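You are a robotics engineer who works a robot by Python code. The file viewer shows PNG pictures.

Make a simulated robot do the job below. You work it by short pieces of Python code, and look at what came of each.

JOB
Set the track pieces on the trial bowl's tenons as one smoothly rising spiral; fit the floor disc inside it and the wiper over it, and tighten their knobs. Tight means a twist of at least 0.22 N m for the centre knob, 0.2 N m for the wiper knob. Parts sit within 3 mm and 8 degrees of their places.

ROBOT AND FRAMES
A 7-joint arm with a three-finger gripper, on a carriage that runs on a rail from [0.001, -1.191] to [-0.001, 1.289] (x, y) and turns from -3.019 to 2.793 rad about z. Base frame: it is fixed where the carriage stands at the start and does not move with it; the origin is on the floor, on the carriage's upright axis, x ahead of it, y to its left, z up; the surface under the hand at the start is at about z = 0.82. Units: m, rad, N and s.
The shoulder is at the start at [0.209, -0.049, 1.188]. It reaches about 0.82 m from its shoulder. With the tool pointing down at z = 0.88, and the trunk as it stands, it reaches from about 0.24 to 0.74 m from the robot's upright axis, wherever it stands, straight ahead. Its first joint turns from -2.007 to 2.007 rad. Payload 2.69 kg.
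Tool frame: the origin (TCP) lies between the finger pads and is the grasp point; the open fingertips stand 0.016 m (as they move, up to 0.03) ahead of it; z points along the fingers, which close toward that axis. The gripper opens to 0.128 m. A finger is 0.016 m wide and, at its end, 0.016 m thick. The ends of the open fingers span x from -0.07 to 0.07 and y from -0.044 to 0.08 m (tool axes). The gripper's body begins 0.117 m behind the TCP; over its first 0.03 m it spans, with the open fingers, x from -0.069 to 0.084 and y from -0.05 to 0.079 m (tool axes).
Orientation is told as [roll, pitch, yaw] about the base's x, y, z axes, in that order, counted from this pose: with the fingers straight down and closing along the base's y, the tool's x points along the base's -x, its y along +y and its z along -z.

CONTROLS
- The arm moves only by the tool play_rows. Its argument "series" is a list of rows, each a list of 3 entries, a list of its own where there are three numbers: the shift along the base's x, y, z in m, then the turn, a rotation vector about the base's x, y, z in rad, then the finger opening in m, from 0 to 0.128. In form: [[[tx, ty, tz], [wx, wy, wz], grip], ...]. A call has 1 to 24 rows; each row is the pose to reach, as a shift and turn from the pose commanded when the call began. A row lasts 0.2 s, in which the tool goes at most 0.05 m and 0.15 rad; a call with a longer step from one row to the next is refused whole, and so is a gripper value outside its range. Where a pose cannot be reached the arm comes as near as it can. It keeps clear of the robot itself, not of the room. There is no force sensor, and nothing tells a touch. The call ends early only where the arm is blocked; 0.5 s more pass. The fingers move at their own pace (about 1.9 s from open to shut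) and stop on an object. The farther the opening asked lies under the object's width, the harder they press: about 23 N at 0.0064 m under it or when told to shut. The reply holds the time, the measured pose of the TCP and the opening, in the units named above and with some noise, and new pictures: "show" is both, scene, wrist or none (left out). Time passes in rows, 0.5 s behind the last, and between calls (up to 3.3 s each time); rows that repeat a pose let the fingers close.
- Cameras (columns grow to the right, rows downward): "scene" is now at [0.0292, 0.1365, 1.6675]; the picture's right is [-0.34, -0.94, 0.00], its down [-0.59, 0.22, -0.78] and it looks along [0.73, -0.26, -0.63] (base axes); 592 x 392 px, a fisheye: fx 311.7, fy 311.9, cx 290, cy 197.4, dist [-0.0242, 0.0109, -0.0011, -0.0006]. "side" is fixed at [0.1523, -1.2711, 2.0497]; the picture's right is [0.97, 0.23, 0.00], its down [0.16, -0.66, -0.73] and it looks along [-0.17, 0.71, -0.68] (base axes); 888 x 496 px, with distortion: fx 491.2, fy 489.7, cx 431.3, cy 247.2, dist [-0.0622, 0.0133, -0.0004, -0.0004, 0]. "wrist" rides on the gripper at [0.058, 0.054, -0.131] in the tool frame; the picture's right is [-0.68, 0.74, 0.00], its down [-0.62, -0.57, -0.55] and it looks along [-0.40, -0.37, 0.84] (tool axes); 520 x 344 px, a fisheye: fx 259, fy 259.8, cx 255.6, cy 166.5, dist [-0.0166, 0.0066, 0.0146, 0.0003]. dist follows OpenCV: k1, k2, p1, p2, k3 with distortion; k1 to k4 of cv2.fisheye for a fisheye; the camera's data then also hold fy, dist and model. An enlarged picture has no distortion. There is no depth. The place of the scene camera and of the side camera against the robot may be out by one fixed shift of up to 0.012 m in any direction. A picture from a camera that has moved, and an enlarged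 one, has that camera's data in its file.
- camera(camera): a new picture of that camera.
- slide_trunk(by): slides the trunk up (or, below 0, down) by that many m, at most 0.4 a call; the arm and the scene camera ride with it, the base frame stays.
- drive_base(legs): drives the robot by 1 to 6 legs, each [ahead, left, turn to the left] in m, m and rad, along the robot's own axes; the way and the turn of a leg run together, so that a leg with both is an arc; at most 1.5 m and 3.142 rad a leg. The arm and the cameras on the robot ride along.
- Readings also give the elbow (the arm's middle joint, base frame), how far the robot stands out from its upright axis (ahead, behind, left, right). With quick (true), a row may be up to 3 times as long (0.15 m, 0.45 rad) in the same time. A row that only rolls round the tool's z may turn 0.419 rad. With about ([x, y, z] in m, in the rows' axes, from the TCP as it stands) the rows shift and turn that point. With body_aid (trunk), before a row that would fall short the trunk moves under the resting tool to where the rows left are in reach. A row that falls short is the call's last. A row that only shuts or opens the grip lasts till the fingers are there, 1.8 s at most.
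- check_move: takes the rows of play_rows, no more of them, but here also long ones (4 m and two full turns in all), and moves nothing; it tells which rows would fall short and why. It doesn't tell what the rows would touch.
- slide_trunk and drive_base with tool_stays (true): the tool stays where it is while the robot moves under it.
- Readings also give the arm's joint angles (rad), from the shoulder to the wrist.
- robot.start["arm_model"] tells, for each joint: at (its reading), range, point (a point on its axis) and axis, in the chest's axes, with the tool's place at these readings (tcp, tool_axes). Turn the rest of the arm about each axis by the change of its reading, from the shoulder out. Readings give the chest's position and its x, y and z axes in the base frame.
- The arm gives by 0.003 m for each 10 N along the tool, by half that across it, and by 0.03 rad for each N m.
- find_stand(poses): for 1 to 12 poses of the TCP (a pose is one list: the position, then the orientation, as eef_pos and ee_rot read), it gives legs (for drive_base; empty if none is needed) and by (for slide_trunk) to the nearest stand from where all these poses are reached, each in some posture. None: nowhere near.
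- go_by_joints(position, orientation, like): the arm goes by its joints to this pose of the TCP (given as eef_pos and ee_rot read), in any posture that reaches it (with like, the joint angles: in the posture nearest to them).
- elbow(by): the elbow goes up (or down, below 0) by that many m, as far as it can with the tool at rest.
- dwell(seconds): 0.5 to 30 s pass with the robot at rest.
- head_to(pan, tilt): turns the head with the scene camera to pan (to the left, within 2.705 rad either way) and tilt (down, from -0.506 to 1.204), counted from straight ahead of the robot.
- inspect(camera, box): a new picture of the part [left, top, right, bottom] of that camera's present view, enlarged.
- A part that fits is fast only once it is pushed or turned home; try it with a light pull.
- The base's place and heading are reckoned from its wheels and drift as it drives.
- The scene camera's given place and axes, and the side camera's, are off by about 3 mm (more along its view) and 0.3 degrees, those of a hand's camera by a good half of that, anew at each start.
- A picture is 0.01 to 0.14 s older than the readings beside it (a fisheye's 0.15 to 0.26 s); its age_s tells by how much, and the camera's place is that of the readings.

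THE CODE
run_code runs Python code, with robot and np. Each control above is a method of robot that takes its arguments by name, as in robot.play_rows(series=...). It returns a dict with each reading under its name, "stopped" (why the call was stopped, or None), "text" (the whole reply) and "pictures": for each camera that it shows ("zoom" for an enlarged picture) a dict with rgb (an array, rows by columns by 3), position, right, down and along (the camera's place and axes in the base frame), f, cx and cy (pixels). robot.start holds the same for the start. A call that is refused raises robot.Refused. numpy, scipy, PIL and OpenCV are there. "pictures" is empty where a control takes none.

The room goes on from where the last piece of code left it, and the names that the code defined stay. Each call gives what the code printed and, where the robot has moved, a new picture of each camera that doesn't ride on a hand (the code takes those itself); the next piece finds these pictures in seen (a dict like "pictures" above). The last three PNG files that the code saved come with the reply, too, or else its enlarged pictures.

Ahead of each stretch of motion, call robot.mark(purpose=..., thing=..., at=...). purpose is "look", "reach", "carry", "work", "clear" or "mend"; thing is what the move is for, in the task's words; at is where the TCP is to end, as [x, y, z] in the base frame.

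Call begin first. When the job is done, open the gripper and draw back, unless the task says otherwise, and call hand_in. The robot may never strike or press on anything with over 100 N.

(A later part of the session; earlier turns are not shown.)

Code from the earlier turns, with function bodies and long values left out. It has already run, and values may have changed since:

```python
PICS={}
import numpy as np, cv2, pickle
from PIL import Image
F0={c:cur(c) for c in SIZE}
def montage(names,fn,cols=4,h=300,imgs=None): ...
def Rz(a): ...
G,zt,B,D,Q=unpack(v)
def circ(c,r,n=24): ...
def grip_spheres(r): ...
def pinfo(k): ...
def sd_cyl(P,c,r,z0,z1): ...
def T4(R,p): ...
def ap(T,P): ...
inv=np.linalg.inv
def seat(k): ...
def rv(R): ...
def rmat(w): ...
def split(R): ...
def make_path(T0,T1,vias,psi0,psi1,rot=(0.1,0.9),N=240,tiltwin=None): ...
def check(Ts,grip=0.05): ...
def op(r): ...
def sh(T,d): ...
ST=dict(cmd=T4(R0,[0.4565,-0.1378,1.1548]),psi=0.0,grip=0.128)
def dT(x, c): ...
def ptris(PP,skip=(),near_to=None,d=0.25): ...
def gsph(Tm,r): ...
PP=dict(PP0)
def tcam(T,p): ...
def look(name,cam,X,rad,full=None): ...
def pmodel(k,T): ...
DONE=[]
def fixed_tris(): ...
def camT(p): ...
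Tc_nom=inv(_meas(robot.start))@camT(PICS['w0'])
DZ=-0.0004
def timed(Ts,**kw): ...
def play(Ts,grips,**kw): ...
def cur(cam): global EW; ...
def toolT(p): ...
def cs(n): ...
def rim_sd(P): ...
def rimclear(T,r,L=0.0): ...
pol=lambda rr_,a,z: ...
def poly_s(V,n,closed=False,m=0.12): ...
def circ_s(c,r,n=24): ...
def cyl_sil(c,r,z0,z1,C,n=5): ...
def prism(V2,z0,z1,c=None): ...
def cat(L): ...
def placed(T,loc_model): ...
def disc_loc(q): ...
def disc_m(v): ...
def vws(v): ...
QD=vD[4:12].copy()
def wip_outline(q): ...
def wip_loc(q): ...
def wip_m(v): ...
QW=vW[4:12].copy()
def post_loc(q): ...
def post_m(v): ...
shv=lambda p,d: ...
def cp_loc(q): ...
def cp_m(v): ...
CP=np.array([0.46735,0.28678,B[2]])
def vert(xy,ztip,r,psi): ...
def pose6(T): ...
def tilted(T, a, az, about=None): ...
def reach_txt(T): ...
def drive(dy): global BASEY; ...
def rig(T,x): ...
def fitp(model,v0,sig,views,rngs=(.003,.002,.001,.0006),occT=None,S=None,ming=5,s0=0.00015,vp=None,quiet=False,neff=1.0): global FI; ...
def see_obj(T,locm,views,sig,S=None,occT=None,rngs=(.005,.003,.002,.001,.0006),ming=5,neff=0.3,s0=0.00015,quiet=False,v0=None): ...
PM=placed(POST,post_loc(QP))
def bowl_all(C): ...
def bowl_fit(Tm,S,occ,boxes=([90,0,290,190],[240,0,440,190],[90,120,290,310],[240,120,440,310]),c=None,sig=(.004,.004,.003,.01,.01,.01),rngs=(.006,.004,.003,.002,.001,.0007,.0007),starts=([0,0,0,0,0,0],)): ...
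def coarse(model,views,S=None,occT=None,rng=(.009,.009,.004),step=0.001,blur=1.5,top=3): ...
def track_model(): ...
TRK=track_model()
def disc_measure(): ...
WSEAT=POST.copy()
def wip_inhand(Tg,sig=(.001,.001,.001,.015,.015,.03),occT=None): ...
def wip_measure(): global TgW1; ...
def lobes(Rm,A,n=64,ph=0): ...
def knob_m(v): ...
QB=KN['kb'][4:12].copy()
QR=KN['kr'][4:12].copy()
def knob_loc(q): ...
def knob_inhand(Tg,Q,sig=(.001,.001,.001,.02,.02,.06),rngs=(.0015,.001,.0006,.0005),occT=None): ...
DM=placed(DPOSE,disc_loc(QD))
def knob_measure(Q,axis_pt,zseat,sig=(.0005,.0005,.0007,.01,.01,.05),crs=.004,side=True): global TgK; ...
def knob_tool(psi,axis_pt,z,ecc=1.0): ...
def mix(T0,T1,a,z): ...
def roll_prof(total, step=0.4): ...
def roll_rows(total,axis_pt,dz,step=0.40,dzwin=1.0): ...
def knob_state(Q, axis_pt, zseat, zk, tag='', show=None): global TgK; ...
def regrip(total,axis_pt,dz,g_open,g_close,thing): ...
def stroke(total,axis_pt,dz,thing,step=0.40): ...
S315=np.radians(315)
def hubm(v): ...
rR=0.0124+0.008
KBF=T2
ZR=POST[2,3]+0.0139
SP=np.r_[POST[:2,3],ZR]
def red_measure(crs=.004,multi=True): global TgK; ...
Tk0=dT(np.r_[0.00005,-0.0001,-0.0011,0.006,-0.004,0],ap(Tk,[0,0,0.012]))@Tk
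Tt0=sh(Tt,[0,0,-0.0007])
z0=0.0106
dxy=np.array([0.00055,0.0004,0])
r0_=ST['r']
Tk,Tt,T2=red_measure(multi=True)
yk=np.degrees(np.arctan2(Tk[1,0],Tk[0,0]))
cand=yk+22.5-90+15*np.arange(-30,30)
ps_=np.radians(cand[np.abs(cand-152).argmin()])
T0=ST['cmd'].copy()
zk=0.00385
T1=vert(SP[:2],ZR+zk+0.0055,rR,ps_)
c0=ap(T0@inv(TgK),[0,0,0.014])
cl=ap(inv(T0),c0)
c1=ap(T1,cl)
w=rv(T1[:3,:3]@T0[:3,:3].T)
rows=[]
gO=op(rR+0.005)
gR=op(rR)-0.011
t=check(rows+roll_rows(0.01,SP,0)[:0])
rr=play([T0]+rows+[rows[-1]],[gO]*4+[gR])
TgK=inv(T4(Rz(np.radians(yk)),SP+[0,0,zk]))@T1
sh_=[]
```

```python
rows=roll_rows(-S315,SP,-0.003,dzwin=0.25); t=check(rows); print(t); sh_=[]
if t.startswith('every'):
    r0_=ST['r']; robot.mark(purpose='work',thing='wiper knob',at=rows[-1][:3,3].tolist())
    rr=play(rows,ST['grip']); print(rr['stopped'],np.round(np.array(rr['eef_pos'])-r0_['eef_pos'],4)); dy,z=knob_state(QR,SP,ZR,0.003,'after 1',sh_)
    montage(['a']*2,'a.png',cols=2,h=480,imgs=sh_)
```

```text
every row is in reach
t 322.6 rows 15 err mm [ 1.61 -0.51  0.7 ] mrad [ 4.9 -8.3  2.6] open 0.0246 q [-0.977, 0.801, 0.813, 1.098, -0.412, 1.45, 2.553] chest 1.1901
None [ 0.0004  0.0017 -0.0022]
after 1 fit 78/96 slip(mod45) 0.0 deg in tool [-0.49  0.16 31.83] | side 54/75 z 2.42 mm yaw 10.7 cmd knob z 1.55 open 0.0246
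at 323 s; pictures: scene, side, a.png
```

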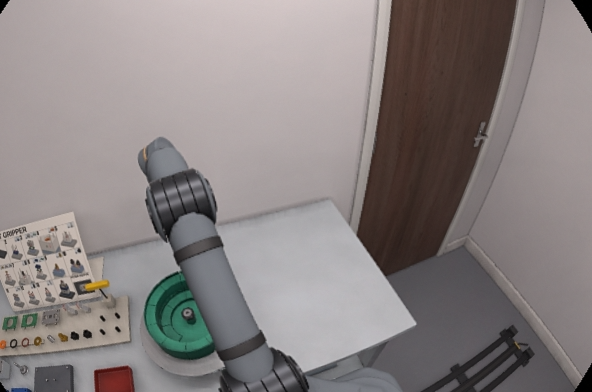

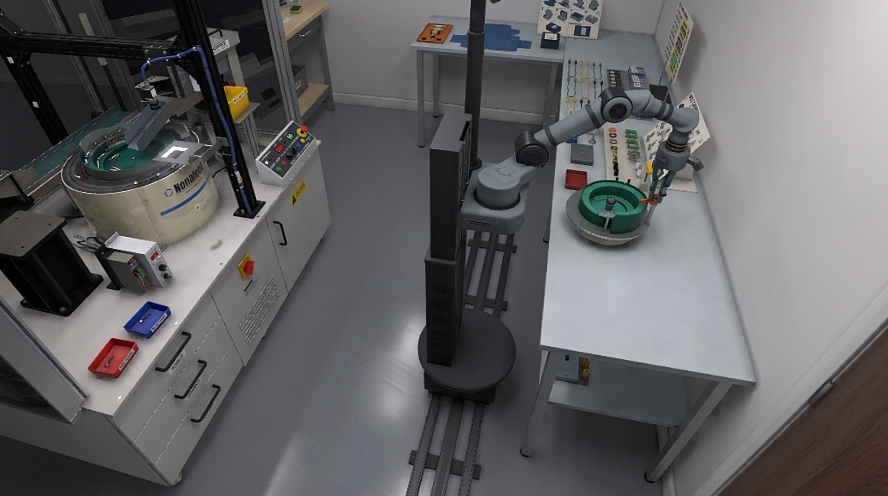

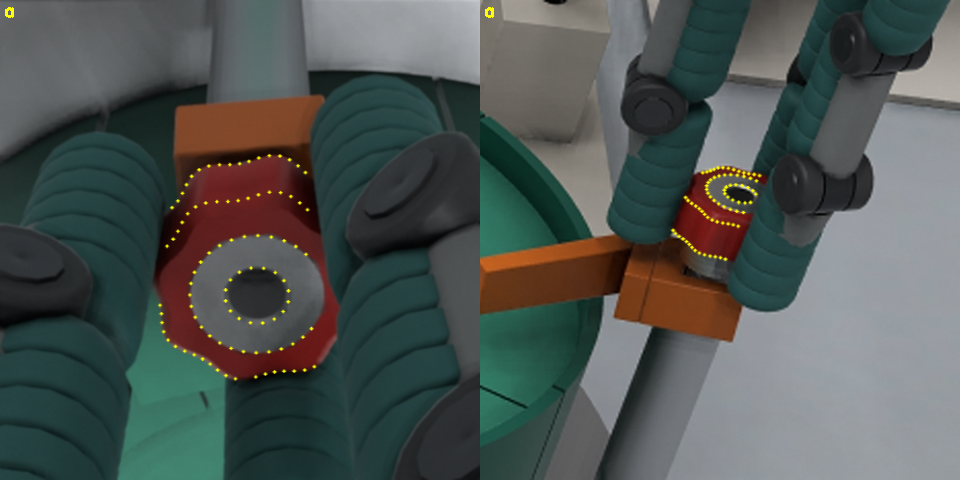

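```python
sh_=[]
for i,dzb in enumerate((0.0008,0.0002)):
    rr=regrip(S315,SP,dzb,gO,gR,'wiper knob'); dy,z=knob_state(QR,SP,ZR,z,'regrip')
    rr=stroke(S315,SP,-0.0011,'wiper knob'); dy,z1=knob_state(QR,SP,ZR,z-0.0008,'after %d'%(i+2),sh_); adv=z-z1; z=z1
    if abs(dy)>2.5 or rr['stopped']: break
def wiper_side():
    look('s','side',ap(WSEAT,[0.012,0,0.008]),0.035,F0['side']); occ=np.vstack([PM(np.array([0,0,2.]))[2],prism(circ(SP,0.0125,16),ZR+0.008,ZR+0.023),prism(circ(SP,0.0098,16),ZR+0.001,ZR+0.009)]); best=None
    for a in (0,-0.04,-0.08):
        T2,ims3=see_obj(WSEAT,wip_loc(QW),[cs('s')],[.0005,.0003,.001,.05,.05,.05],rngs=(.002,.001,.0006,.0005),neff=0.3,occT=occ,S=gsph(ST['cmd'],ST['r']['opening']/2+0.008),quiet=True,v0=np.array([0,0,0,0,a,0.]))
        if best is None or FI['good']>best[0]: best=(FI['good'],FI['v'].copy(),ims3,FI['n'])
    print('wiper',best[0],best[3],(best[1]*1000).round(1)); return best[2]
montage(['a']*5,'a.png',cols=3,h=440,imgs=sh_+wiper_side()) if len(sh_)==4 else montage(['a']*3,'a.png',cols=3,h=440,imgs=sh_+wiper_side())
```

```text
t 326.7 rows 17 err mm [ 1.61 -0.81 -0.3 ] mrad [ 3.1 -9.   4.8] open 0.0246 q [-0.283, -0.122, 0.667, 1.377, -0.36, 1.285, -2.656] chest 1.1877
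regrip fit 76/93 slip(mod45) -3.1 deg in tool [-0.58  0.31 31.83] | side 29/41 z 2.49 mm yaw 7.4 cmd knob z 2.35 open 0.0246
t 330.1 rows 15 err mm [ 0.11 -0.1   1.8 ] mrad [10.  -7.5  1.6] open 0.0246 q [-0.977, 0.803, 0.812, 1.098, -0.408, 1.452, 2.55] chest 1.1879
after 2 fit 79/94 slip(mod45) -0.4 deg in tool [-0.52  0.45 31.58] | side 55/76 z 1.53 mm yaw 6.8 cmd knob z 1.50 open 0.0246
t 334.2 rows 17 err mm [ 0.01 -0.4   1.2 ] mrad [  1.3 -10.4   5.8] open 0.0246 q [-0.305, -0.093, 0.667, 1.388, -0.356, 1.271, -2.658] chest 1.1892
regrip fit 75/93 slip(mod45) -1.3 deg in tool [-0.61  0.37 31.27] | side 28/37 z 1.55 mm yaw 5.5 cmd knob z 2.01 open 0.0246
t 337.6 rows 15 err mm [0.72 0.5  0.7 ] mrad [ 7.1 -5.4 -0.4] open 0.0246 q [-0.984, 0.808, 0.82, 1.093, -0.412, 1.452, 2.553] chest 1.1897
after 3 fit 80/94 slip(mod45) 0.7 deg in tool [-0.56  0.53 31.04] | side 55/77 z 0.65 mm yaw 6.5 cmd knob z 1.14 open 0.0246
wiper 81 96 [  0.1   0.    0.2 -23.4 -55.7  13.6]
at 338 s; pictures: scene, side, a.png
```

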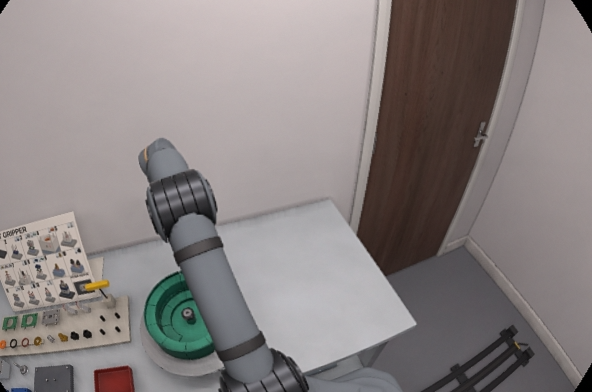

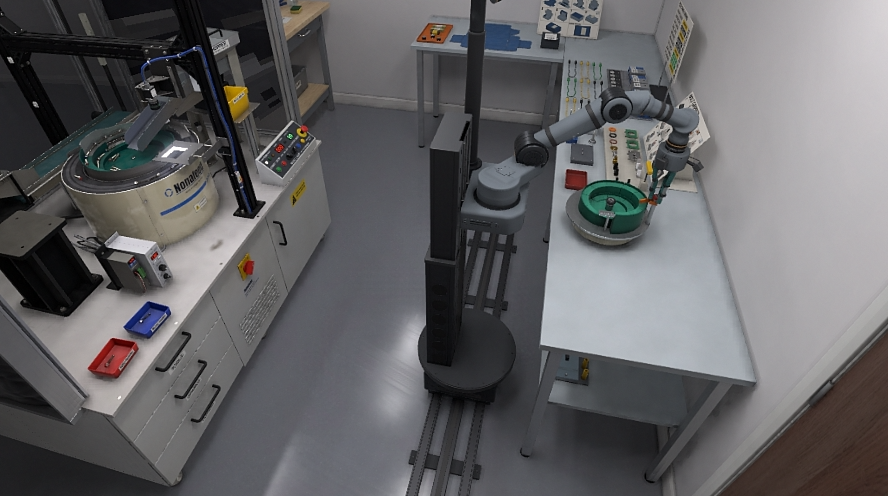

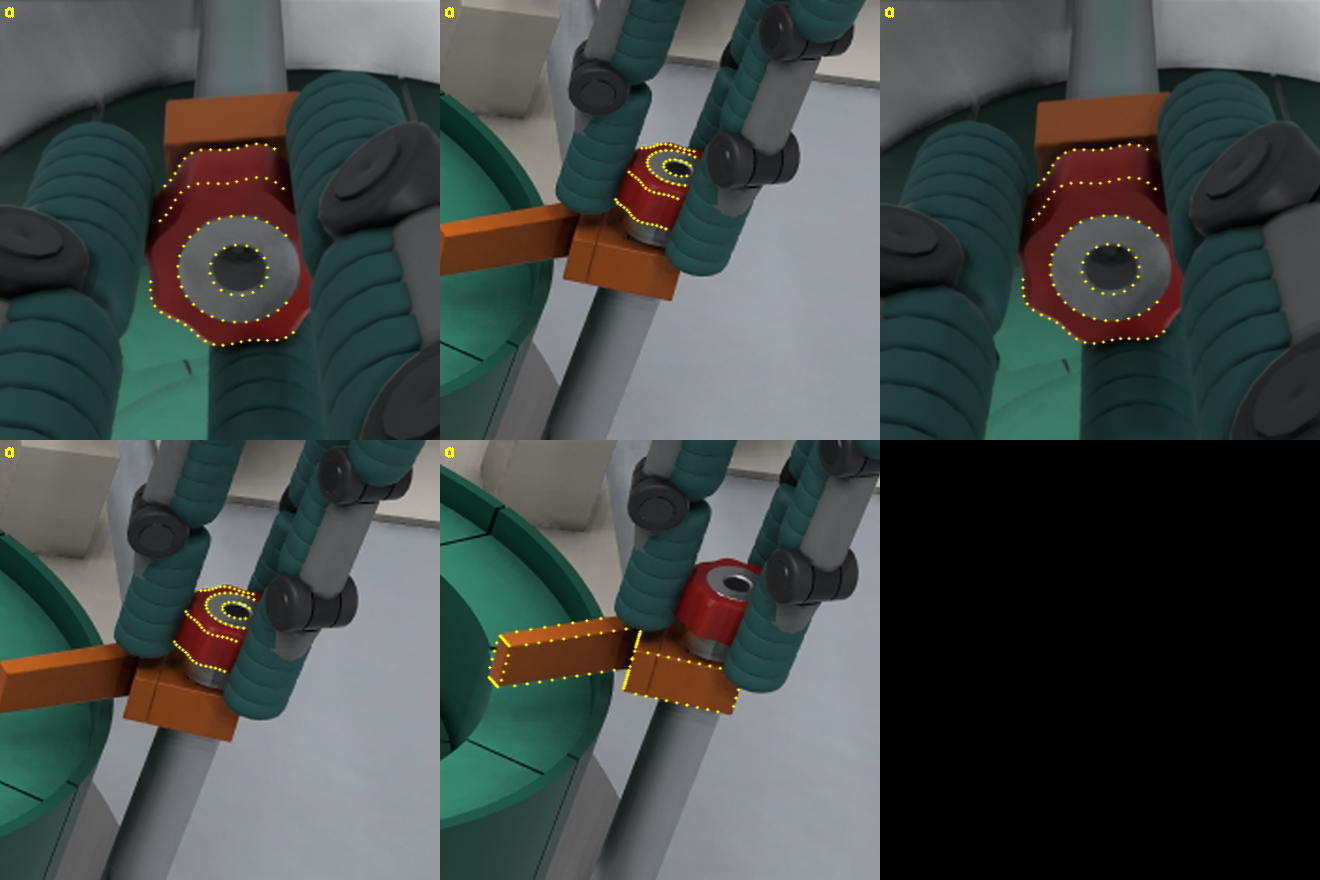

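```python
sh_=[]
rr=regrip(S315,SP,0.0005,gO,gR,'wiper knob'); dy,z=knob_state(QR,SP,ZR,z,'regrip')
rr=stroke(S315,SP,-0.001,'wiper knob'); dy,z=knob_state(QR,SP,ZR,z-0.0008,'after 4',sh_)
montage(['a']*3,'a.png',cols=3,h=480,imgs=sh_+wiper_side())
```

```text
t 341.7 rows 17 err mm [0.62 0.2  0.1 ] mrad [ -0.  -10.9   5.8] open 0.0246 q [-0.288, -0.117, 0.668, 1.391, -0.356, 1.264, -2.646] chest 1.1896
regrip fit 79/93 slip(mod45) -0.3 deg in tool [-0.61  0.5  31.13] | side 26/34 z 0.74 mm yaw 5.6 cmd knob z 1.54 open 0.0246
t 345.1 rows 15 err mm [1.42 0.5  0.  ] mrad [ 7.8 -7.3  1.6] open 0.0246 q [-0.977, 0.803, 0.813, 1.103, -0.407, 1.442, 2.557] chest 1.1889
after 4 fit 80/96 slip(mod45) 1.2 deg in tool [-0.65  0.59 30.95] | side 56/76 z -0.22 mm yaw 7.2 cmd knob z 0.73 open 0.0246
wiper 82 93 [  0.3  -0.   -0.2 -22.8 -15.7 -11. ]
at 345 s; pictures: scene, side, a.png
```

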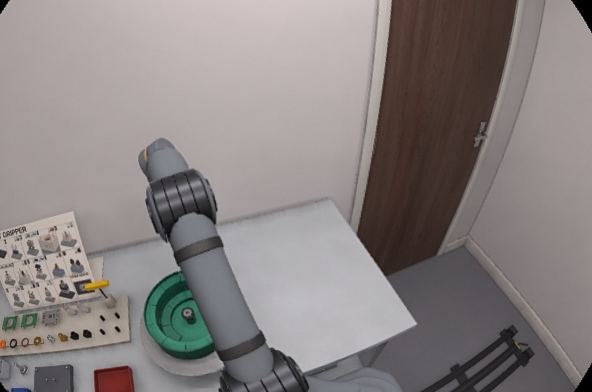

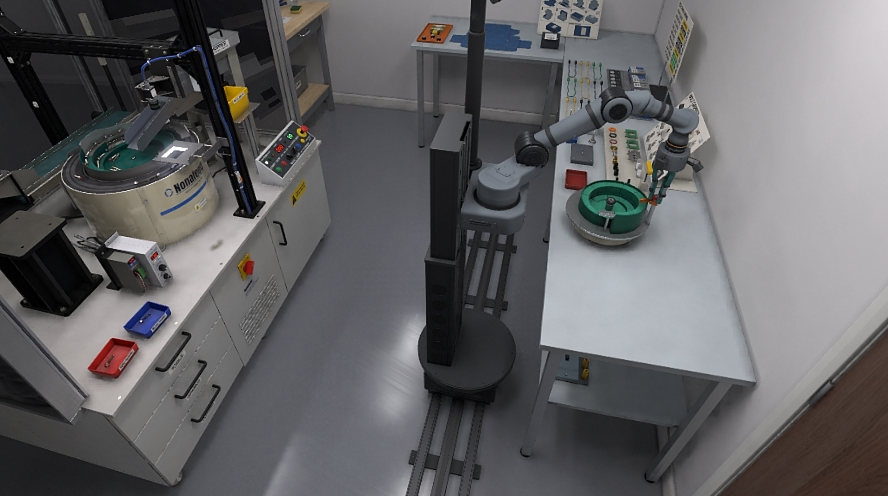

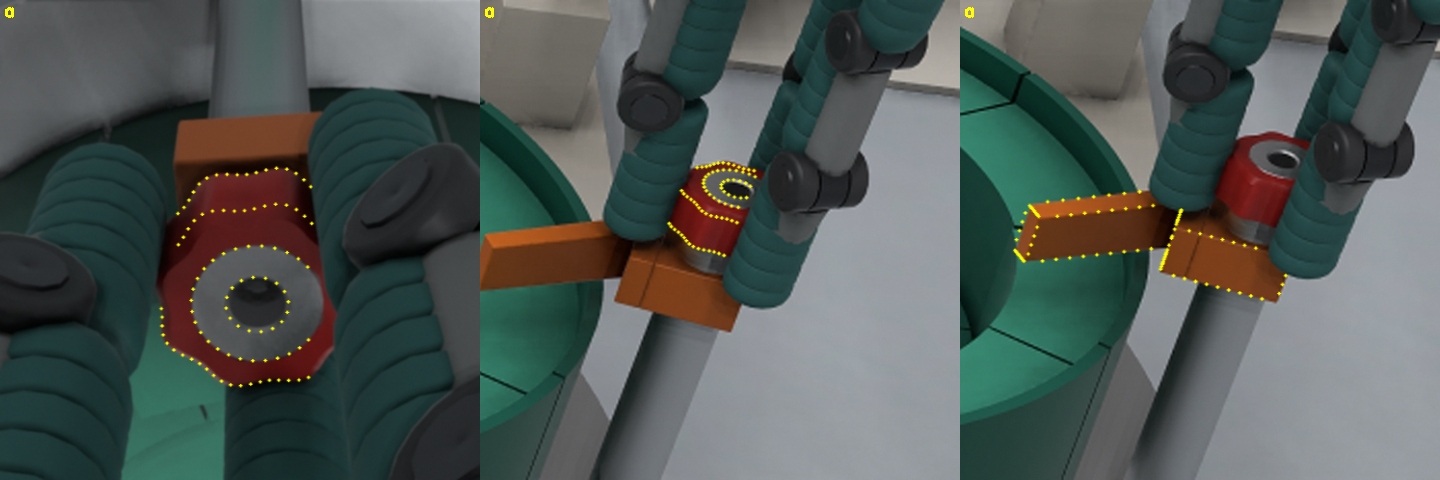

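```python
sh_=[]
rr=regrip(S315,SP,0.0003,gO,gR,'wiper knob'); dy,z=knob_state(QR,SP,ZR,z,'regrip')
rr=stroke(np.radians(170),SP,-0.0005,'wiper knob',step=0.33); dy,z=knob_state(QR,SP,ZR,z-0.0004,'after 5a',sh_); wiper_side()
for i in range(4):
    if abs(dy)>4 or rr['stopped']: break
    rr=stroke(np.radians(35),SP,-0.0001,'wiper knob',step=0.2); dy,z=knob_state(QR,SP,ZR,z,'step %d'%i,sh_)
montage(['a']*len(sh_),'a.png',cols=len(sh_)//2,h=360,imgs=sh_[::2]+sh_[1::2])
```

```text
t 349.2 rows 17 err mm [1.42 0.2  0.  ] mrad [  2.7 -14.4   3.8] open 0.0246 q [-0.281, -0.126, 0.667, 1.389, -0.354, 1.265, -2.646] chest 1.1882
regrip fit 79/94 slip(mod45) -0.2 deg in tool [-0.55  0.57 31.38] | side 25/33 z -0.17 mm yaw 5.9 cmd knob z 0.60 open 0.0246
t 351.7 rows 10 err mm [ 0.52 -0.    0.3 ] mrad [-4.1  3.1  4.8] open 0.0246 q [-0.648, 0.372, 0.707, 1.312, -0.377, 1.33, 0.166] chest 1.1879
after 5a fit 84/96 slip(mod45) -0.6 deg in tool [-0.65  0.64 31.22] | side 73/95 z -0.59 mm yaw 16.1 cmd knob z 0.26 open 0.0246
wiper 74 87 [  0.3  -0.1  -0.4 -17.2  -2.5 -20.7]
t 352.9 rows 4 err mm [0.42 0.4  0.4 ] mrad [0.3 1.2 8.7] open 0.0246 q [-0.717, 0.466, 0.721, 1.286, -0.375, 1.344, 0.742] chest 1.1879
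step 0 fit 86/96 slip(mod45) 0.6 deg in tool [-0.62  0.67 31.24] | side 50/63 z -0.67 mm yaw 26.7 cmd knob z 0.14 open 0.0246
t 354.0 rows 4 err mm [ 0.52 -1.2  -0.4 ] mrad [3.4 0.9 9.6] open 0.0246 q [-0.827, 0.611, 0.759, 1.213, -0.389, 1.388, 1.3] chest 1.188
step 1 fit 81/95 slip(mod45) 1.6 deg in tool [-0.62  0.71 30.97] | side 27/36 z -0.76 mm yaw 39.4 cmd knob z 0.31 open 0.0246
t 355.1 rows 4 err mm [ 1.02 -1.5  -0.3 ] mrad [ 8.6 -4.6 13.4] open 0.0246 q [-0.895, 0.7, 0.778, 1.175, -0.391, 1.403, 1.88] chest 1.188
step 2 fit 84/96 slip(mod45) 3.8 deg in tool [-0.45  0.4  31.29] | side 61/83 z -0.75 mm yaw 6.6 cmd knob z -0.11 open 0.0246
t 356.2 rows 4 err mm [ 0.92 -0.3   1.  ] mrad [ 5.6 -3.4 10.3] open 0.0246 q [-0.956, 0.775, 0.805, 1.121, -0.41, 1.436, 2.47] chest 1.1881
step 3 fit 80/98 slip(mod45) 12.2 deg in tool [ 0.42 -0.42 31.5 ] | side 63/84 z -0.75 mm yaw 30.3 cmd knob z -0.42 open 0.0246
at 356 s; pictures: scene, side, a.png
```

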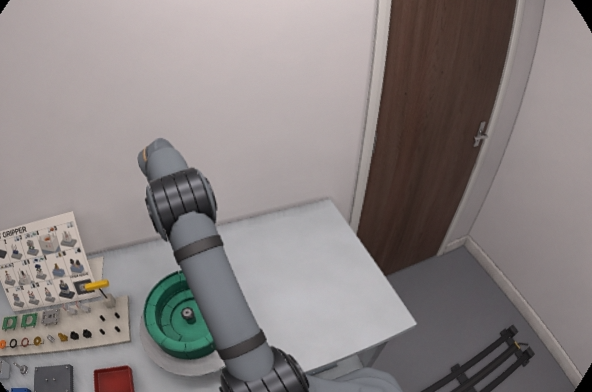

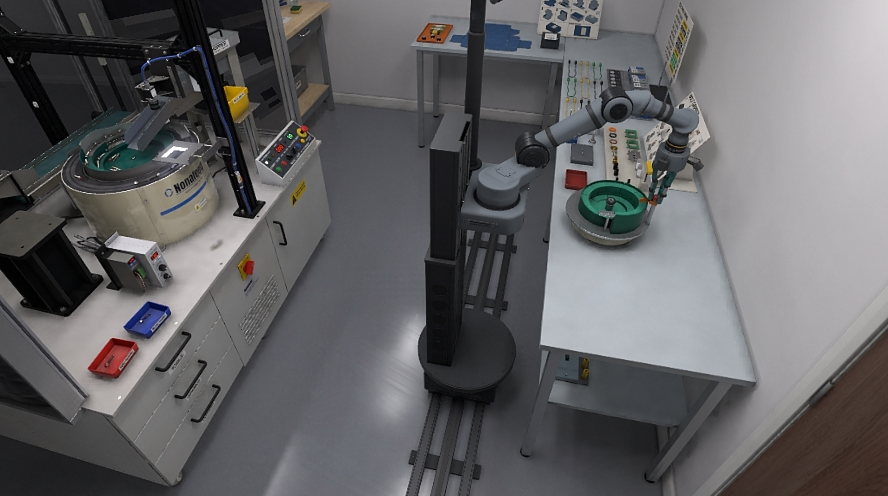

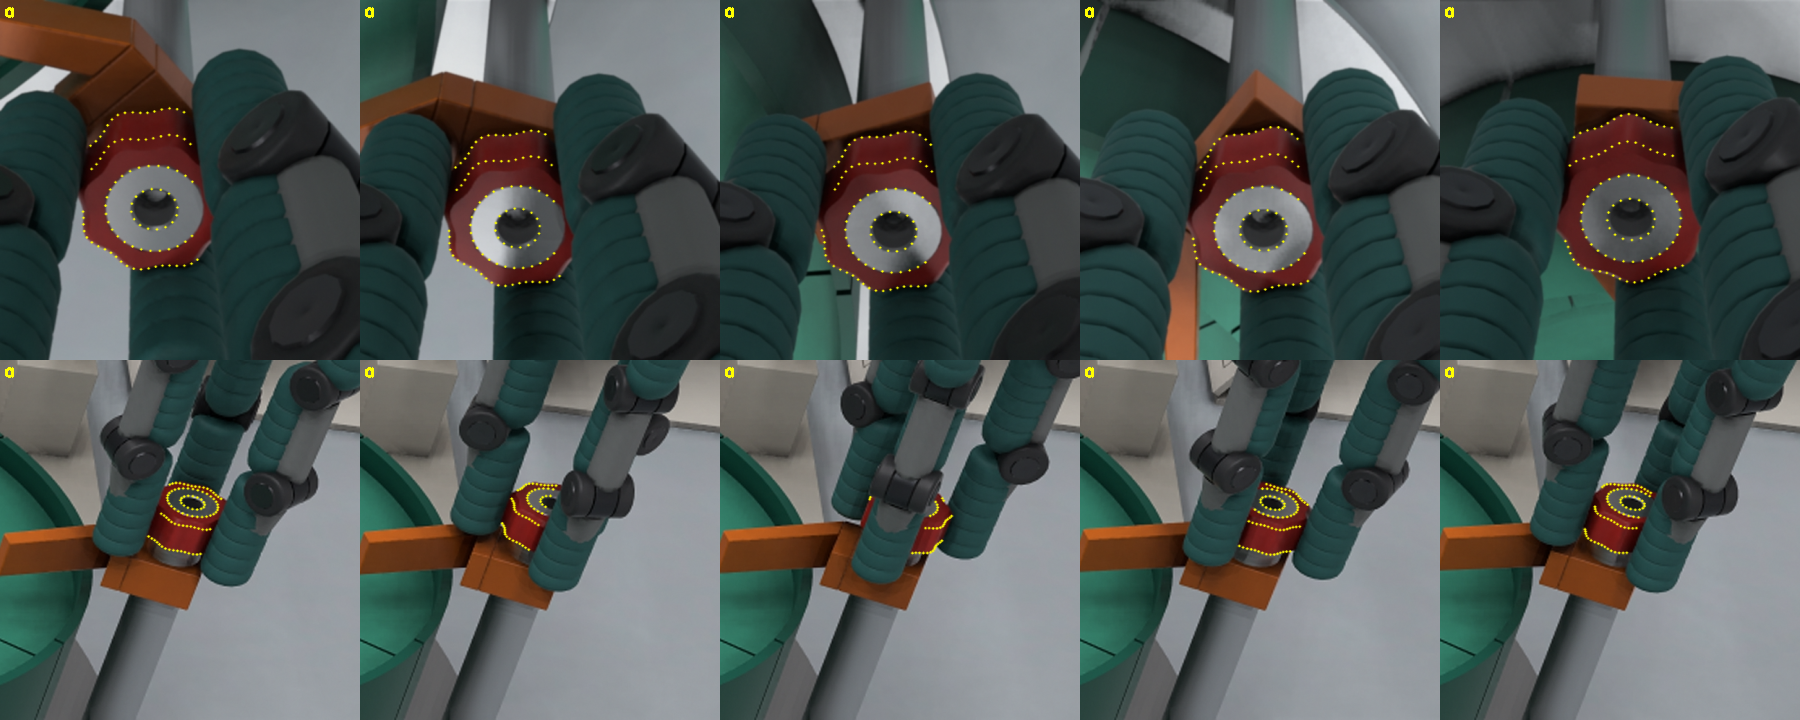

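```python
sh_=[]; print(ST['r']["joints allow a turn about the tool's z of"])
rr=stroke(np.radians(24),SP,0.0,'wiper knob',step=0.15); dy,z=knob_state(QR,SP,ZR,z,'step 4',sh_)
print(rr['ee_rot'],rr['joint angles'])
montage(['a']*3,'a.png',cols=3,h=480,imgs=sh_+wiper_side())
```

```text
[0.698, -5.76]
t 357.4 rows 4 err mm [-0.48  0.5   1.2 ] mrad [  6.8 -11.3   7.2] open 0.0249 q [-1.004, 0.833, 0.82, 1.087, -0.414, 1.45, 2.876] chest 1.188
step 4 fit 82/96 slip(mod45) 21.6 deg in tool [ 0.16  0.98 31.09] | side 40/50 z -0.77 mm yaw 27.8 cmd knob z -0.01 open 0.0249
[-0.006, 0.009, -3.12] [-1.004, 0.833, 0.82, 1.087, -0.414, 1.45, 2.876]
wiper 73 87 [  0.1  -0.   -0.5 -10.4   4.  -82.5]
at 357 s; pictures: scene, side, a.png
```

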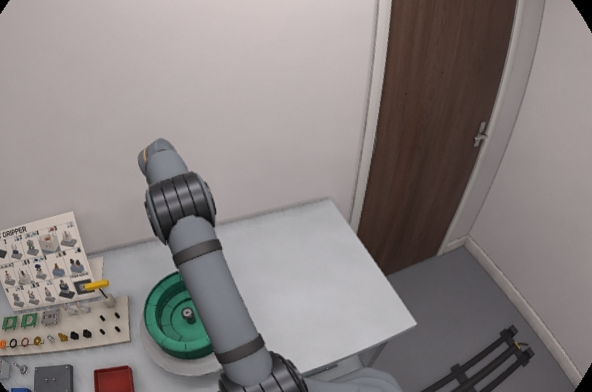

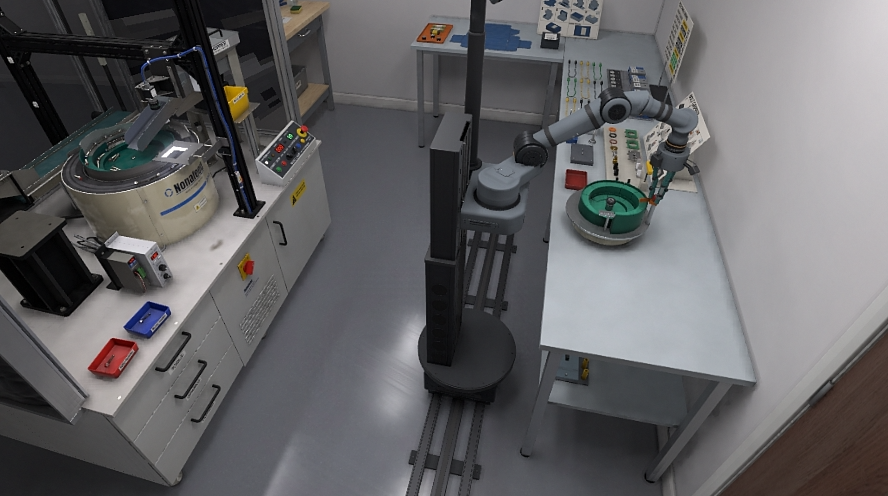

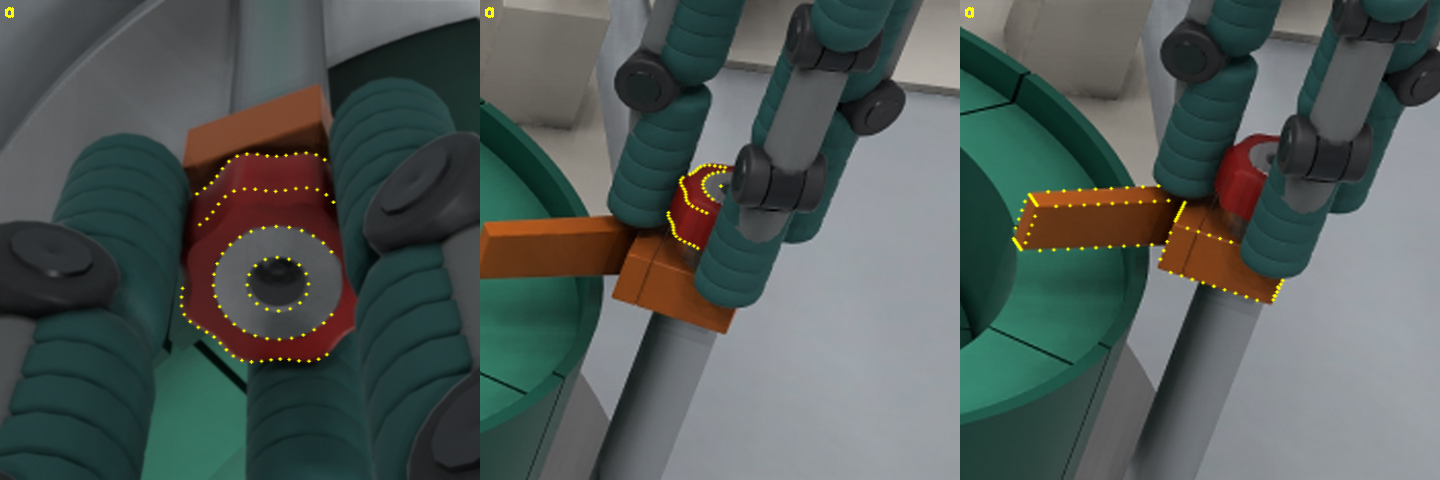

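```python
def reads(n=12):
    A=[];J=[]
    for i in range(n):
        o=robot.camera(camera='wrist'); p=o['pictures']['wrist']; R=(camT(p)@inv(Tc_nom))[:3,:3]
        A.append(split(R)[1]); J.append(o.get('joint angles',[np.nan]*7)[6])
    return np.array(A),np.array(J),o
A0,J0,o=reads(); print(A0.round(4),J0,o['text'][:300])
```

```text
[-3.1172 -3.1172 -3.1172 -3.1172 -3.1172 -3.1172 -3.1172 -3.1172 -3.1172 -3.1172 -3.1172 -3.1172] [nan nan nan nan nan nan nan nan nan nan nan nan] taken
at 357 s; pictures: none, as the robot has not moved
```

```python
T0=ST['cmd'].copy(); p0=T0[:3,3]; Tend=T4(T0[:3,:3],[0.54,0.06,1.12])
Ts,_=make_path(T0,Tend,[p0+[0,0,0.03],p0+[0,0,0.075]],ST['psi'],ST['psi'])
rows,u=timed(Ts,vmax=0.24,v_start=0.08,zone=0.015); t=check(rows); print(len(rows),t,[round(T[2,3]-p0[2],3) for T in rows])
assert t.startswith('every')
robot.mark(purpose='clear',thing='wiper knob',at=Tend[:3,3].tolist())
rr=play([T0],[0.04]); A1,_,_=reads(1); print('wrist unwinds by mrad',(A0[0]-A1[0])*1000,rr['joint angles'][6])
rr=play(rows,[0.04 if i<2 else 0.09 for i in range(len(rows))]); print(rr['stopped'],rr['opening'])
Fs=cur('side'); Fc=cur('scene')
look('f_s','side',B[:3]+[0.01,0,0.04],0.2,Fs); look('f_c','scene',B[:3]+[0.01,0,0.04],0.17,Fc)
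Image.fromarray(PICS['f_s']['rgb']).resize((1332,744),Image.BICUBIC).save('a.png'); Image.fromarray(cv2.resize(PICS['f_c']['rgb'],None,fx=1.6,fy=1.6,interpolation=cv2.INTER_CUBIC)).save('b.png')
```

```text
8 every row is in reach [np.float64(0.01), np.float64(0.029), np.float64(0.053), np.float64(0.07), np.float64(0.079), np.float64(0.084), np.float64(0.086), np.float64(0.087)]
t 358.1 rows 1 err mm [ 0.32 -1.3   0.1 ] mrad [ 8.7 -1.3 -2.8] open 0.0395 q [-0.997, 0.826, 0.826, 1.082, -0.414, 1.463, 2.88] chest 1.188
wrist unwinds by mrad 9.92842038798214 2.88
t 360.2 rows 8 err mm [-2.15 -3.08  0.45] mrad [ 6.7 -3.3  0.2] open 0.0902 q [-0.929, 1.197, 0.468, 1.382, -0.442, 1.536, 2.41] chest 1.1902
None 0.0902
at 360 s; pictures: scene, side, a.png, b.png
```

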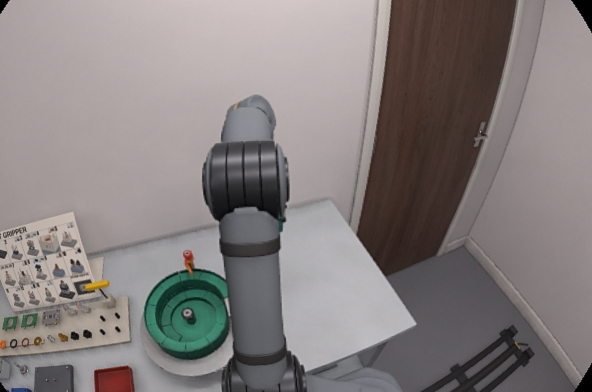

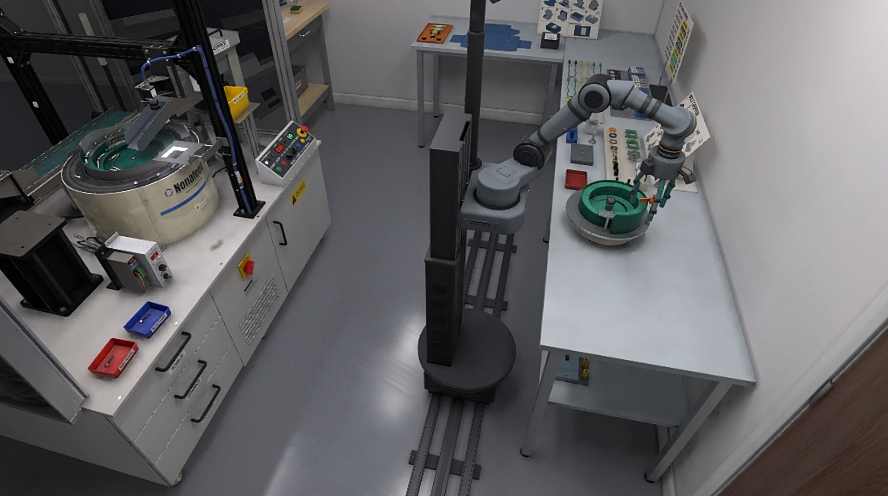

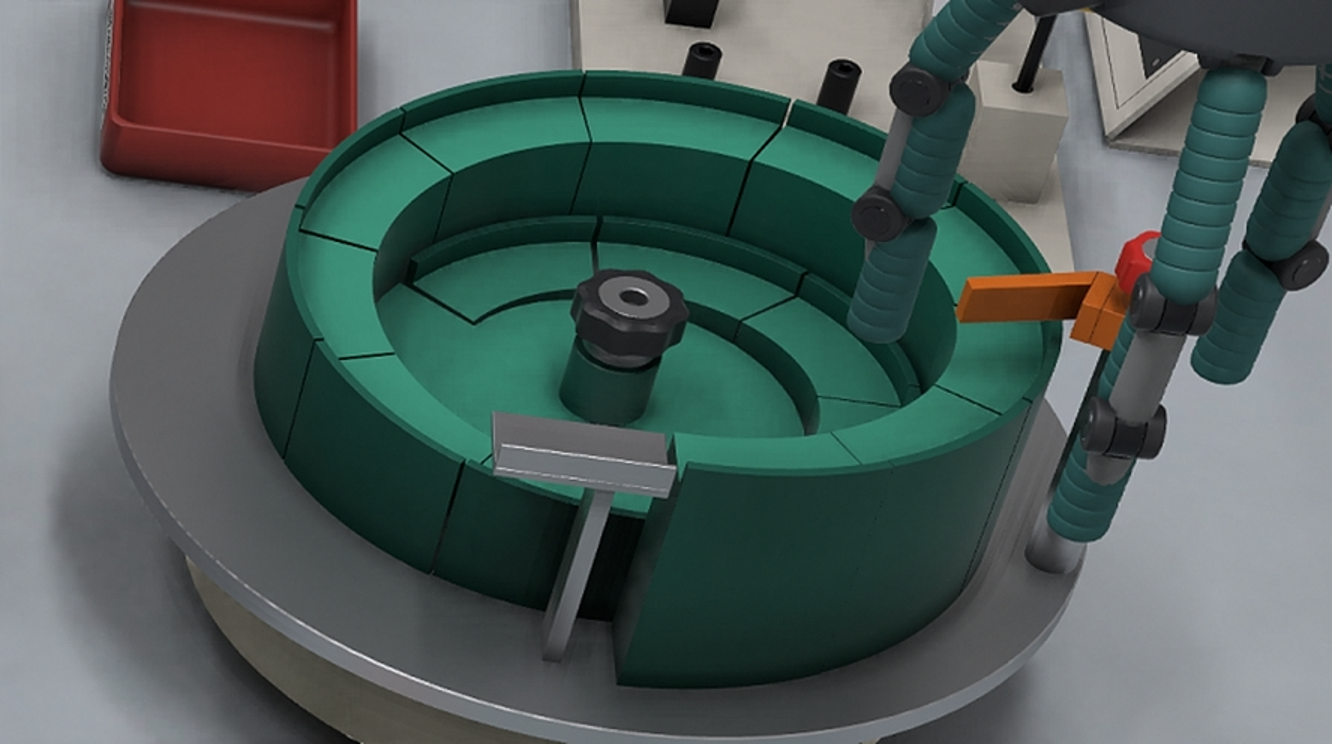

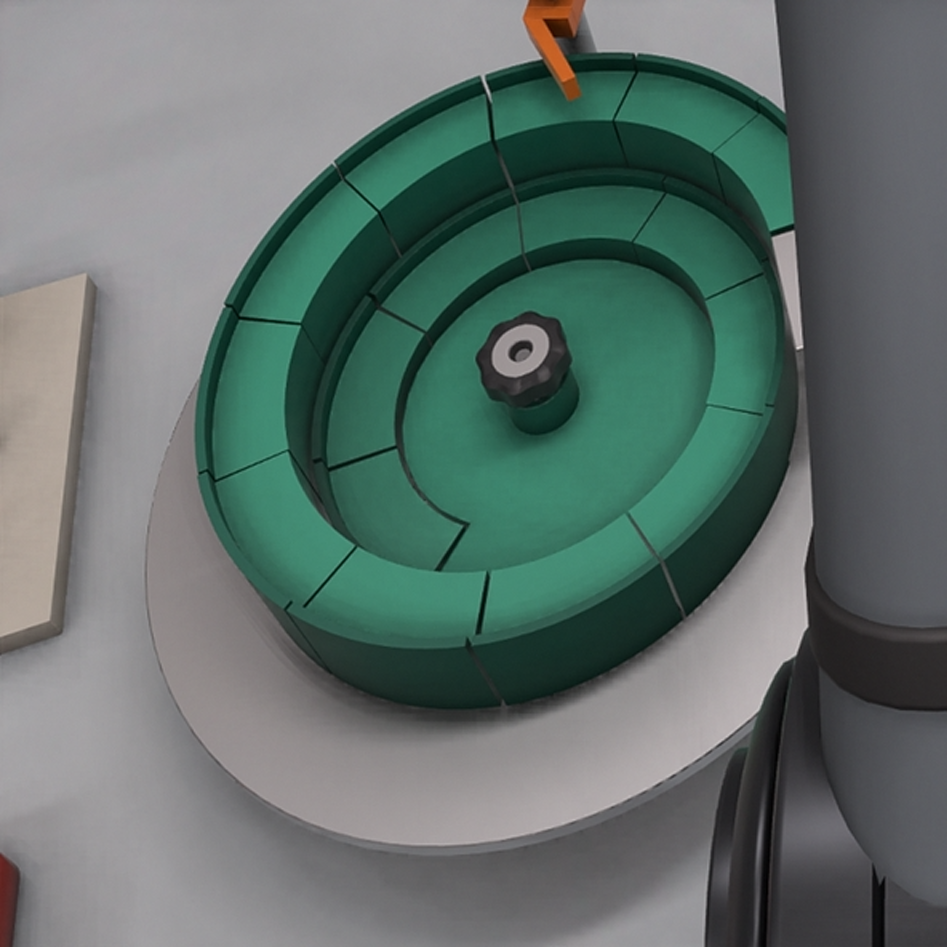

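```python
Sg=gsph(sh(ST['cmd'],[-0.002,-0.002,0]),0.053); KBt=placed(KBF,knob_loc(QB))(np.zeros(3))[2]; WT=placed(WSEAT,wip_loc(QW))(np.zeros(3))[2]; DT=DM(np.array([0,0,2.]))[2]
# scene camera against the whole bowl first
look('fc','scene',B[:3]+[0,0,0.04],0.15,Fc); pc0=cs('fc'); occ=np.vstack([KBt,WT,DT])
s=coarse(bowl_all,[pc0],None,occ,rng=(.008,.008,0))
v,ims=fitp(lambda v:placed(dT(v,B[:3]),bowl_all),s,[.005,.005,.003,.005,.005,.008],[pc0],rngs=(.003,.002,.001,.0007),occT=occ,neff=0.3,s0=0.0002,vp=np.zeros(6)); Cc=inv(dT(v,B[:3]))
res_=[]
for k in range(16):
    mid=ap(seat(k),[0,0,pinfo(k)[2]]); look('a1','side',mid,0.05,Fs); look('a2','scene',mid,0.04,Fc)
    P_,T_,TT=pmodel(k,np.eye(4)); oc=np.vstack([ptris({j:PP[j] for j in DONE if j!=k}),fixed_tris()[:24],occ]); T0=sh(seat(k),[0,0,DZ])
    Tk,_=see_obj(T0,lambda C:(P_,T_,TT),[cs('a1'),tcam(Cc,cs('a2'))],[.002,.002,.002,.03,.03,.03],S=[Sg,None],occT=oc,rngs=(.0015,.001,.0007,.0006),quiet=True)
    e=inv(T0)@Tk; print(k,'%d/%d'%(FI['good'],FI['n']),'mm',(e[:3,3]*1000).round(1),'deg %.1f'%np.degrees(np.linalg.norm(rv(e[:3,:3]))))
look('a1','side',CP+[0,0,0.015],0.1,Fs); look('a2','scene',CP+[0,0,0.012],0.08,Fc); D0=T4(Rz(B[3]),CP+[0,0,DZ])
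Td,imd=see_obj(T4(Rz(B[3]+0.02),CP+[0,0,DZ]),disc_loc(QD),[cs('a1'),tcam(Cc,cs('a2'))],[.001,.001,.001,.01,.01,.05],S=[Sg,None],occT=np.vstack([TRK[2],KBt,fixed_tris()[:24]]),rngs=(.001,.0007,.0005),quiet=True); e=inv(D0)@Td; print('disc',FI['good'],FI['n'],(e[:3,3]*1000).round(1),np.degrees(rv(e[:3,:3])).round(1))
look('a1','side',ap(WSEAT,[0.012,0,0.008]),0.035,Fs); look('a2','scene',ap(WSEAT,[0.012,0,0.012]),0.03,Fc)
Tw,imw=see_obj(WSEAT,wip_loc(QW),[cs('a1'),tcam(Cc,cs('a2'))],[.001,.001,.001,.03,.03,.1],S=[Sg,None],occT=np.vstack([prism(circ(SP,0.0125,16),ZR+0.008,ZR+0.021),prism(circ(SP,0.0098,16),ZR+0.001,ZR+0.009)]),rngs=(.002,.001,.0007,.0005),quiet=True,v0=np.array([0,0,0,0,0,-0.08])); e=inv(WSEAT)@Tw; print('wiper',FI['good'],FI['n'],(e[:3,3]*1000).round(1),np.degrees(rv(e[:3,:3])).round(1))
montage(['disc','disc','wiper','wiper'],'a.png',cols=2,h=500,imgs=imd+imw)
a0=robot.start['pictures']['side']['rgb'].astype(int); a1=Fs['rgb'].astype(int); df=cv2.GaussianBlur(np.abs(a1-a0).sum(2).astype(np.float32),(0,0),1)
Image.fromarray(np.vstack([a0.astype(np.uint8),np.dstack([np.clip(df*2,0,255).astype(np.uint8)]*3)])).save('b.png')
```

```text
coarse [([0.0, 0.0, 0.0], 2838), ([1.0, 0.0, 0.0], 2565), ([0.0, -1.0, 0.0], 2554)]
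vis 810 found 762 good 649 med 0.155  v [-0.21, -0.06, 0.31, 3.16, 1.51, 1.84]  sd [0.11, 0.04, 0.15, 0.73, 0.68, 0.55]
0 224/245 mm [-0.3  0.3 -0. ] deg 0.2
1 279/298 mm [-0.1 -0.4  0.1] deg 0.2
2 288/297 mm [-0.2 -0.6  0.1] deg 0.4
3 185/197 mm [-0.  -0.3 -0.1] deg 0.4
4 129/155 mm [ 0.9  1.7 -2.3] deg 1.1
5 176/201 mm [-0.5  0.  -0.1] deg 0.4
6 297/311 mm [ 0.1  0.3 -0.1] deg 0.4
7 294/307 mm [-0.3  0.1 -0.1] deg 0.2
8 289/310 mm [-0.4 -0.7 -0. ] deg 0.1
9 307/316 mm [-0.  -0.6  0. ] deg 0.2
10 314/321 mm [-0.1  0.   0.1] deg 0.2
11 239/243 mm [ 0.2 -0.3  0.2] deg 0.6
12 246/255 mm [0.3 0.4 0.2] deg 0.2
13 231/250 mm [-0.2 -0.1  0. ] deg 0.2
14 283/295 mm [-0.3 -0.1 -0. ] deg 0.4
15 190/267 mm [-0.2  0.4 -0.1] deg 0.1
disc 116 146 [-0.3  0.8  0.5] [0.8 0.2 1.5]
wiper 152 178 [-0.3 -0.1 -0.5] [-0.   0.2 -5.6]
at 360 s; pictures: a.png, b.png
```

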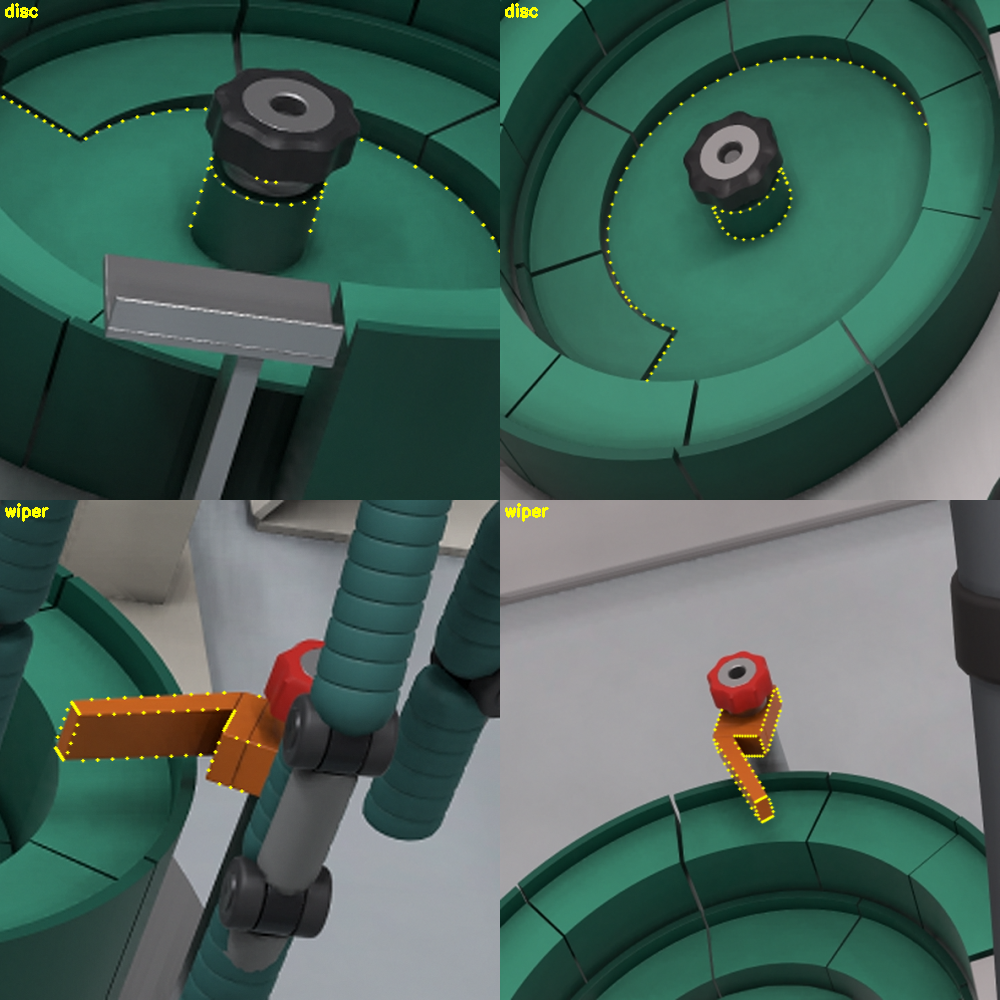

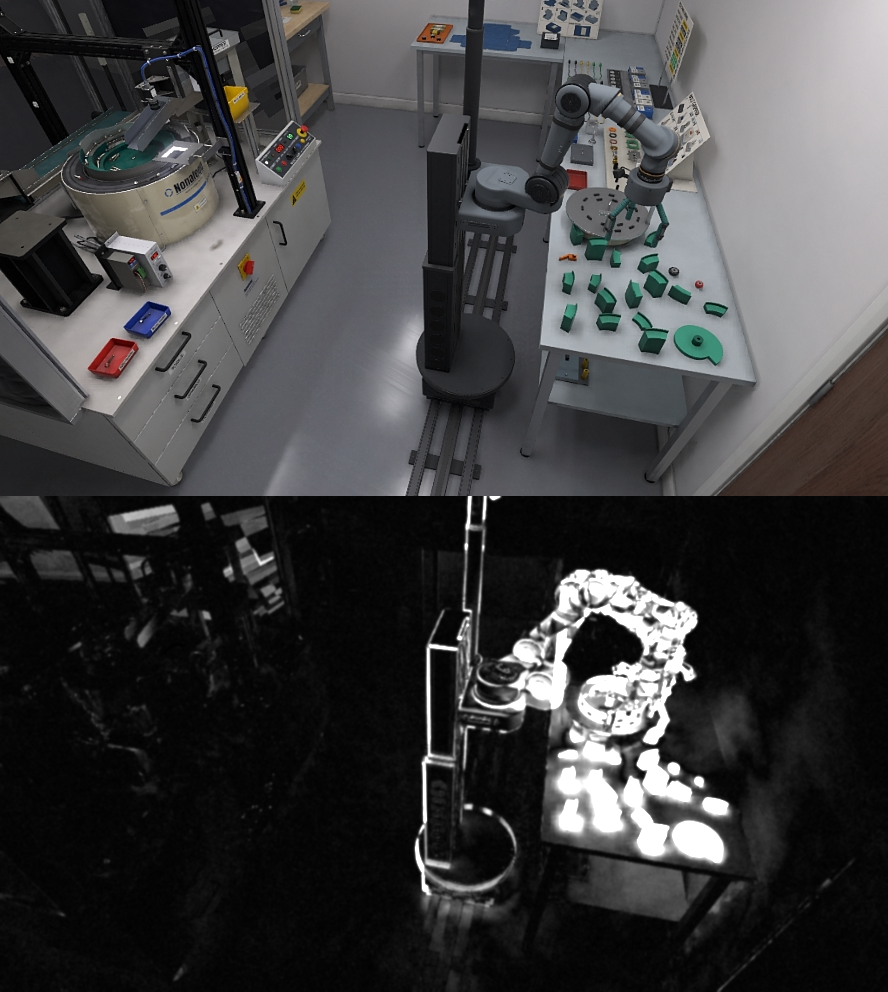

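```python
Fw=cur('wrist'); Tm=toolT(Fw); S=gsph(Tm,0.053); look('fw','wrist',B[:3]+[0,0,0.04],0.15,Fw); pw=cs('fw')
s=coarse(bowl_all,[pw],S,occ,rng=(.008,.008,.004))
v,ims=fitp(lambda v:placed(dT(v,B[:3]),bowl_all),s,[.006,.006,.004,.01,.01,.01],[pw],rngs=(.003,.002,.001,.0007),occT=occ,S=S,neff=0.3,s0=0.0002,vp=np.zeros(6)); Cw=inv(dT(v,B[:3]))
k=4; mid=ap(seat(k),[0,0,pinfo(k)[2]]); look('a2','scene',mid,0.04,Fc); look('a3','wrist',mid,0.05,Fw)
P_,T_,TT=pmodel(k,np.eye(4)); oc=np.vstack([ptris({j:PP[j] for j in DONE if j!=k}),fixed_tris()[:24],occ]); T0=sh(seat(k),[0,0,DZ])
Tk,im4=see_obj(T0,lambda C:(P_,T_,TT),[tcam(Cc,cs('a2')),tcam(Cw,cs('a3'))],[.001,.001,.0005,.01,.01,.02],S=[None,S],occT=oc,rngs=(.001,.0007,.0006))
e=inv(T0)@Tk; print((e[:3,3]*1000).round(1),np.degrees(rv(e[:3,:3])).round(1), 'seated at',((inv(seat(4))@PP[4])[:3,3]*1000).round(1))
montage(['wrist','scene p5','wrist p5'],'a.png',cols=3,h=520,imgs=[pw['rgb']]+im4)
```

```text
coarse [([2.0, 0.0, -2.0], 1440), ([1.0, 0.0, -3.0], 1436), ([1.0, 1.0, -4.0], 1432)]
vis 424 found 404 good 314 med 0.224  v [2.26, -0.6, -1.75, -6.75, 0.86, -2.04]  sd [0.08, 0.11, 0.12, 0.59, 0.74, 0.7]
vis 155 found 139 good 128 med 0.085  v [0.27, 0.05, -0.27, -1.95, -9.18, 4.09]  sd [0.36, 0.14, 0.45, 4.17, 4.05, 2.11]
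[ 0.1  0.3 -0.3] [ 0.4 -0.3  0.2] seated at [ 0.1 -0.3 -0.4]
at 360 s; pictures: a.png
```

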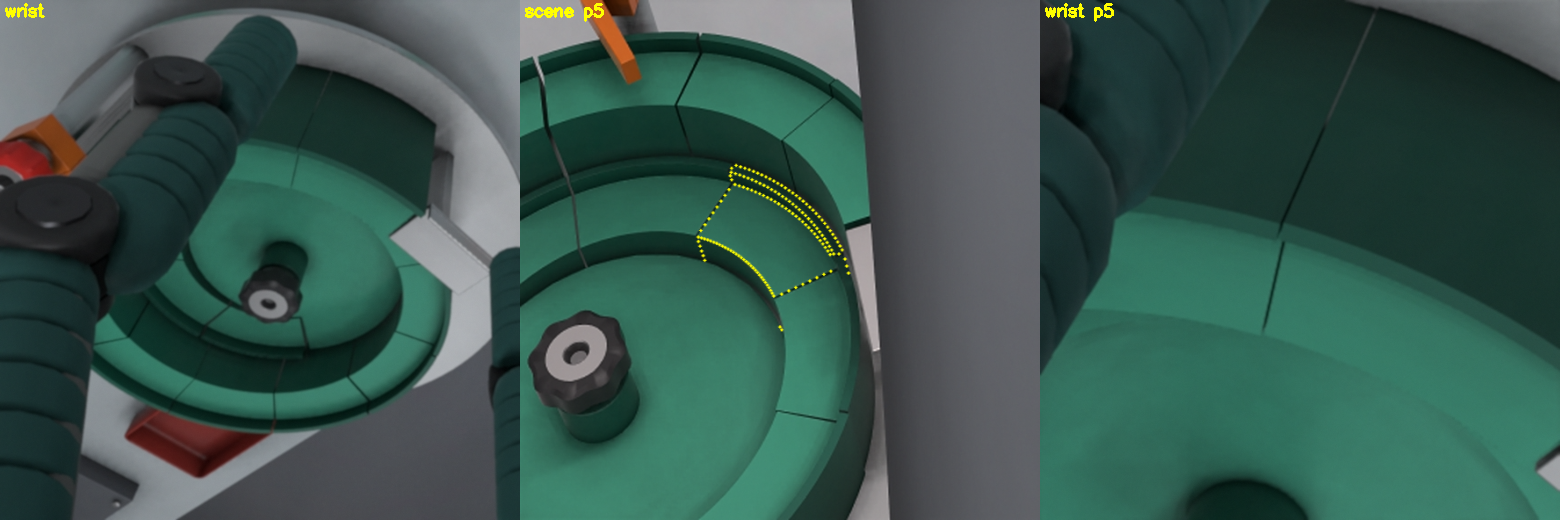

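Request:
hand_in()

```text
Handed in.
```

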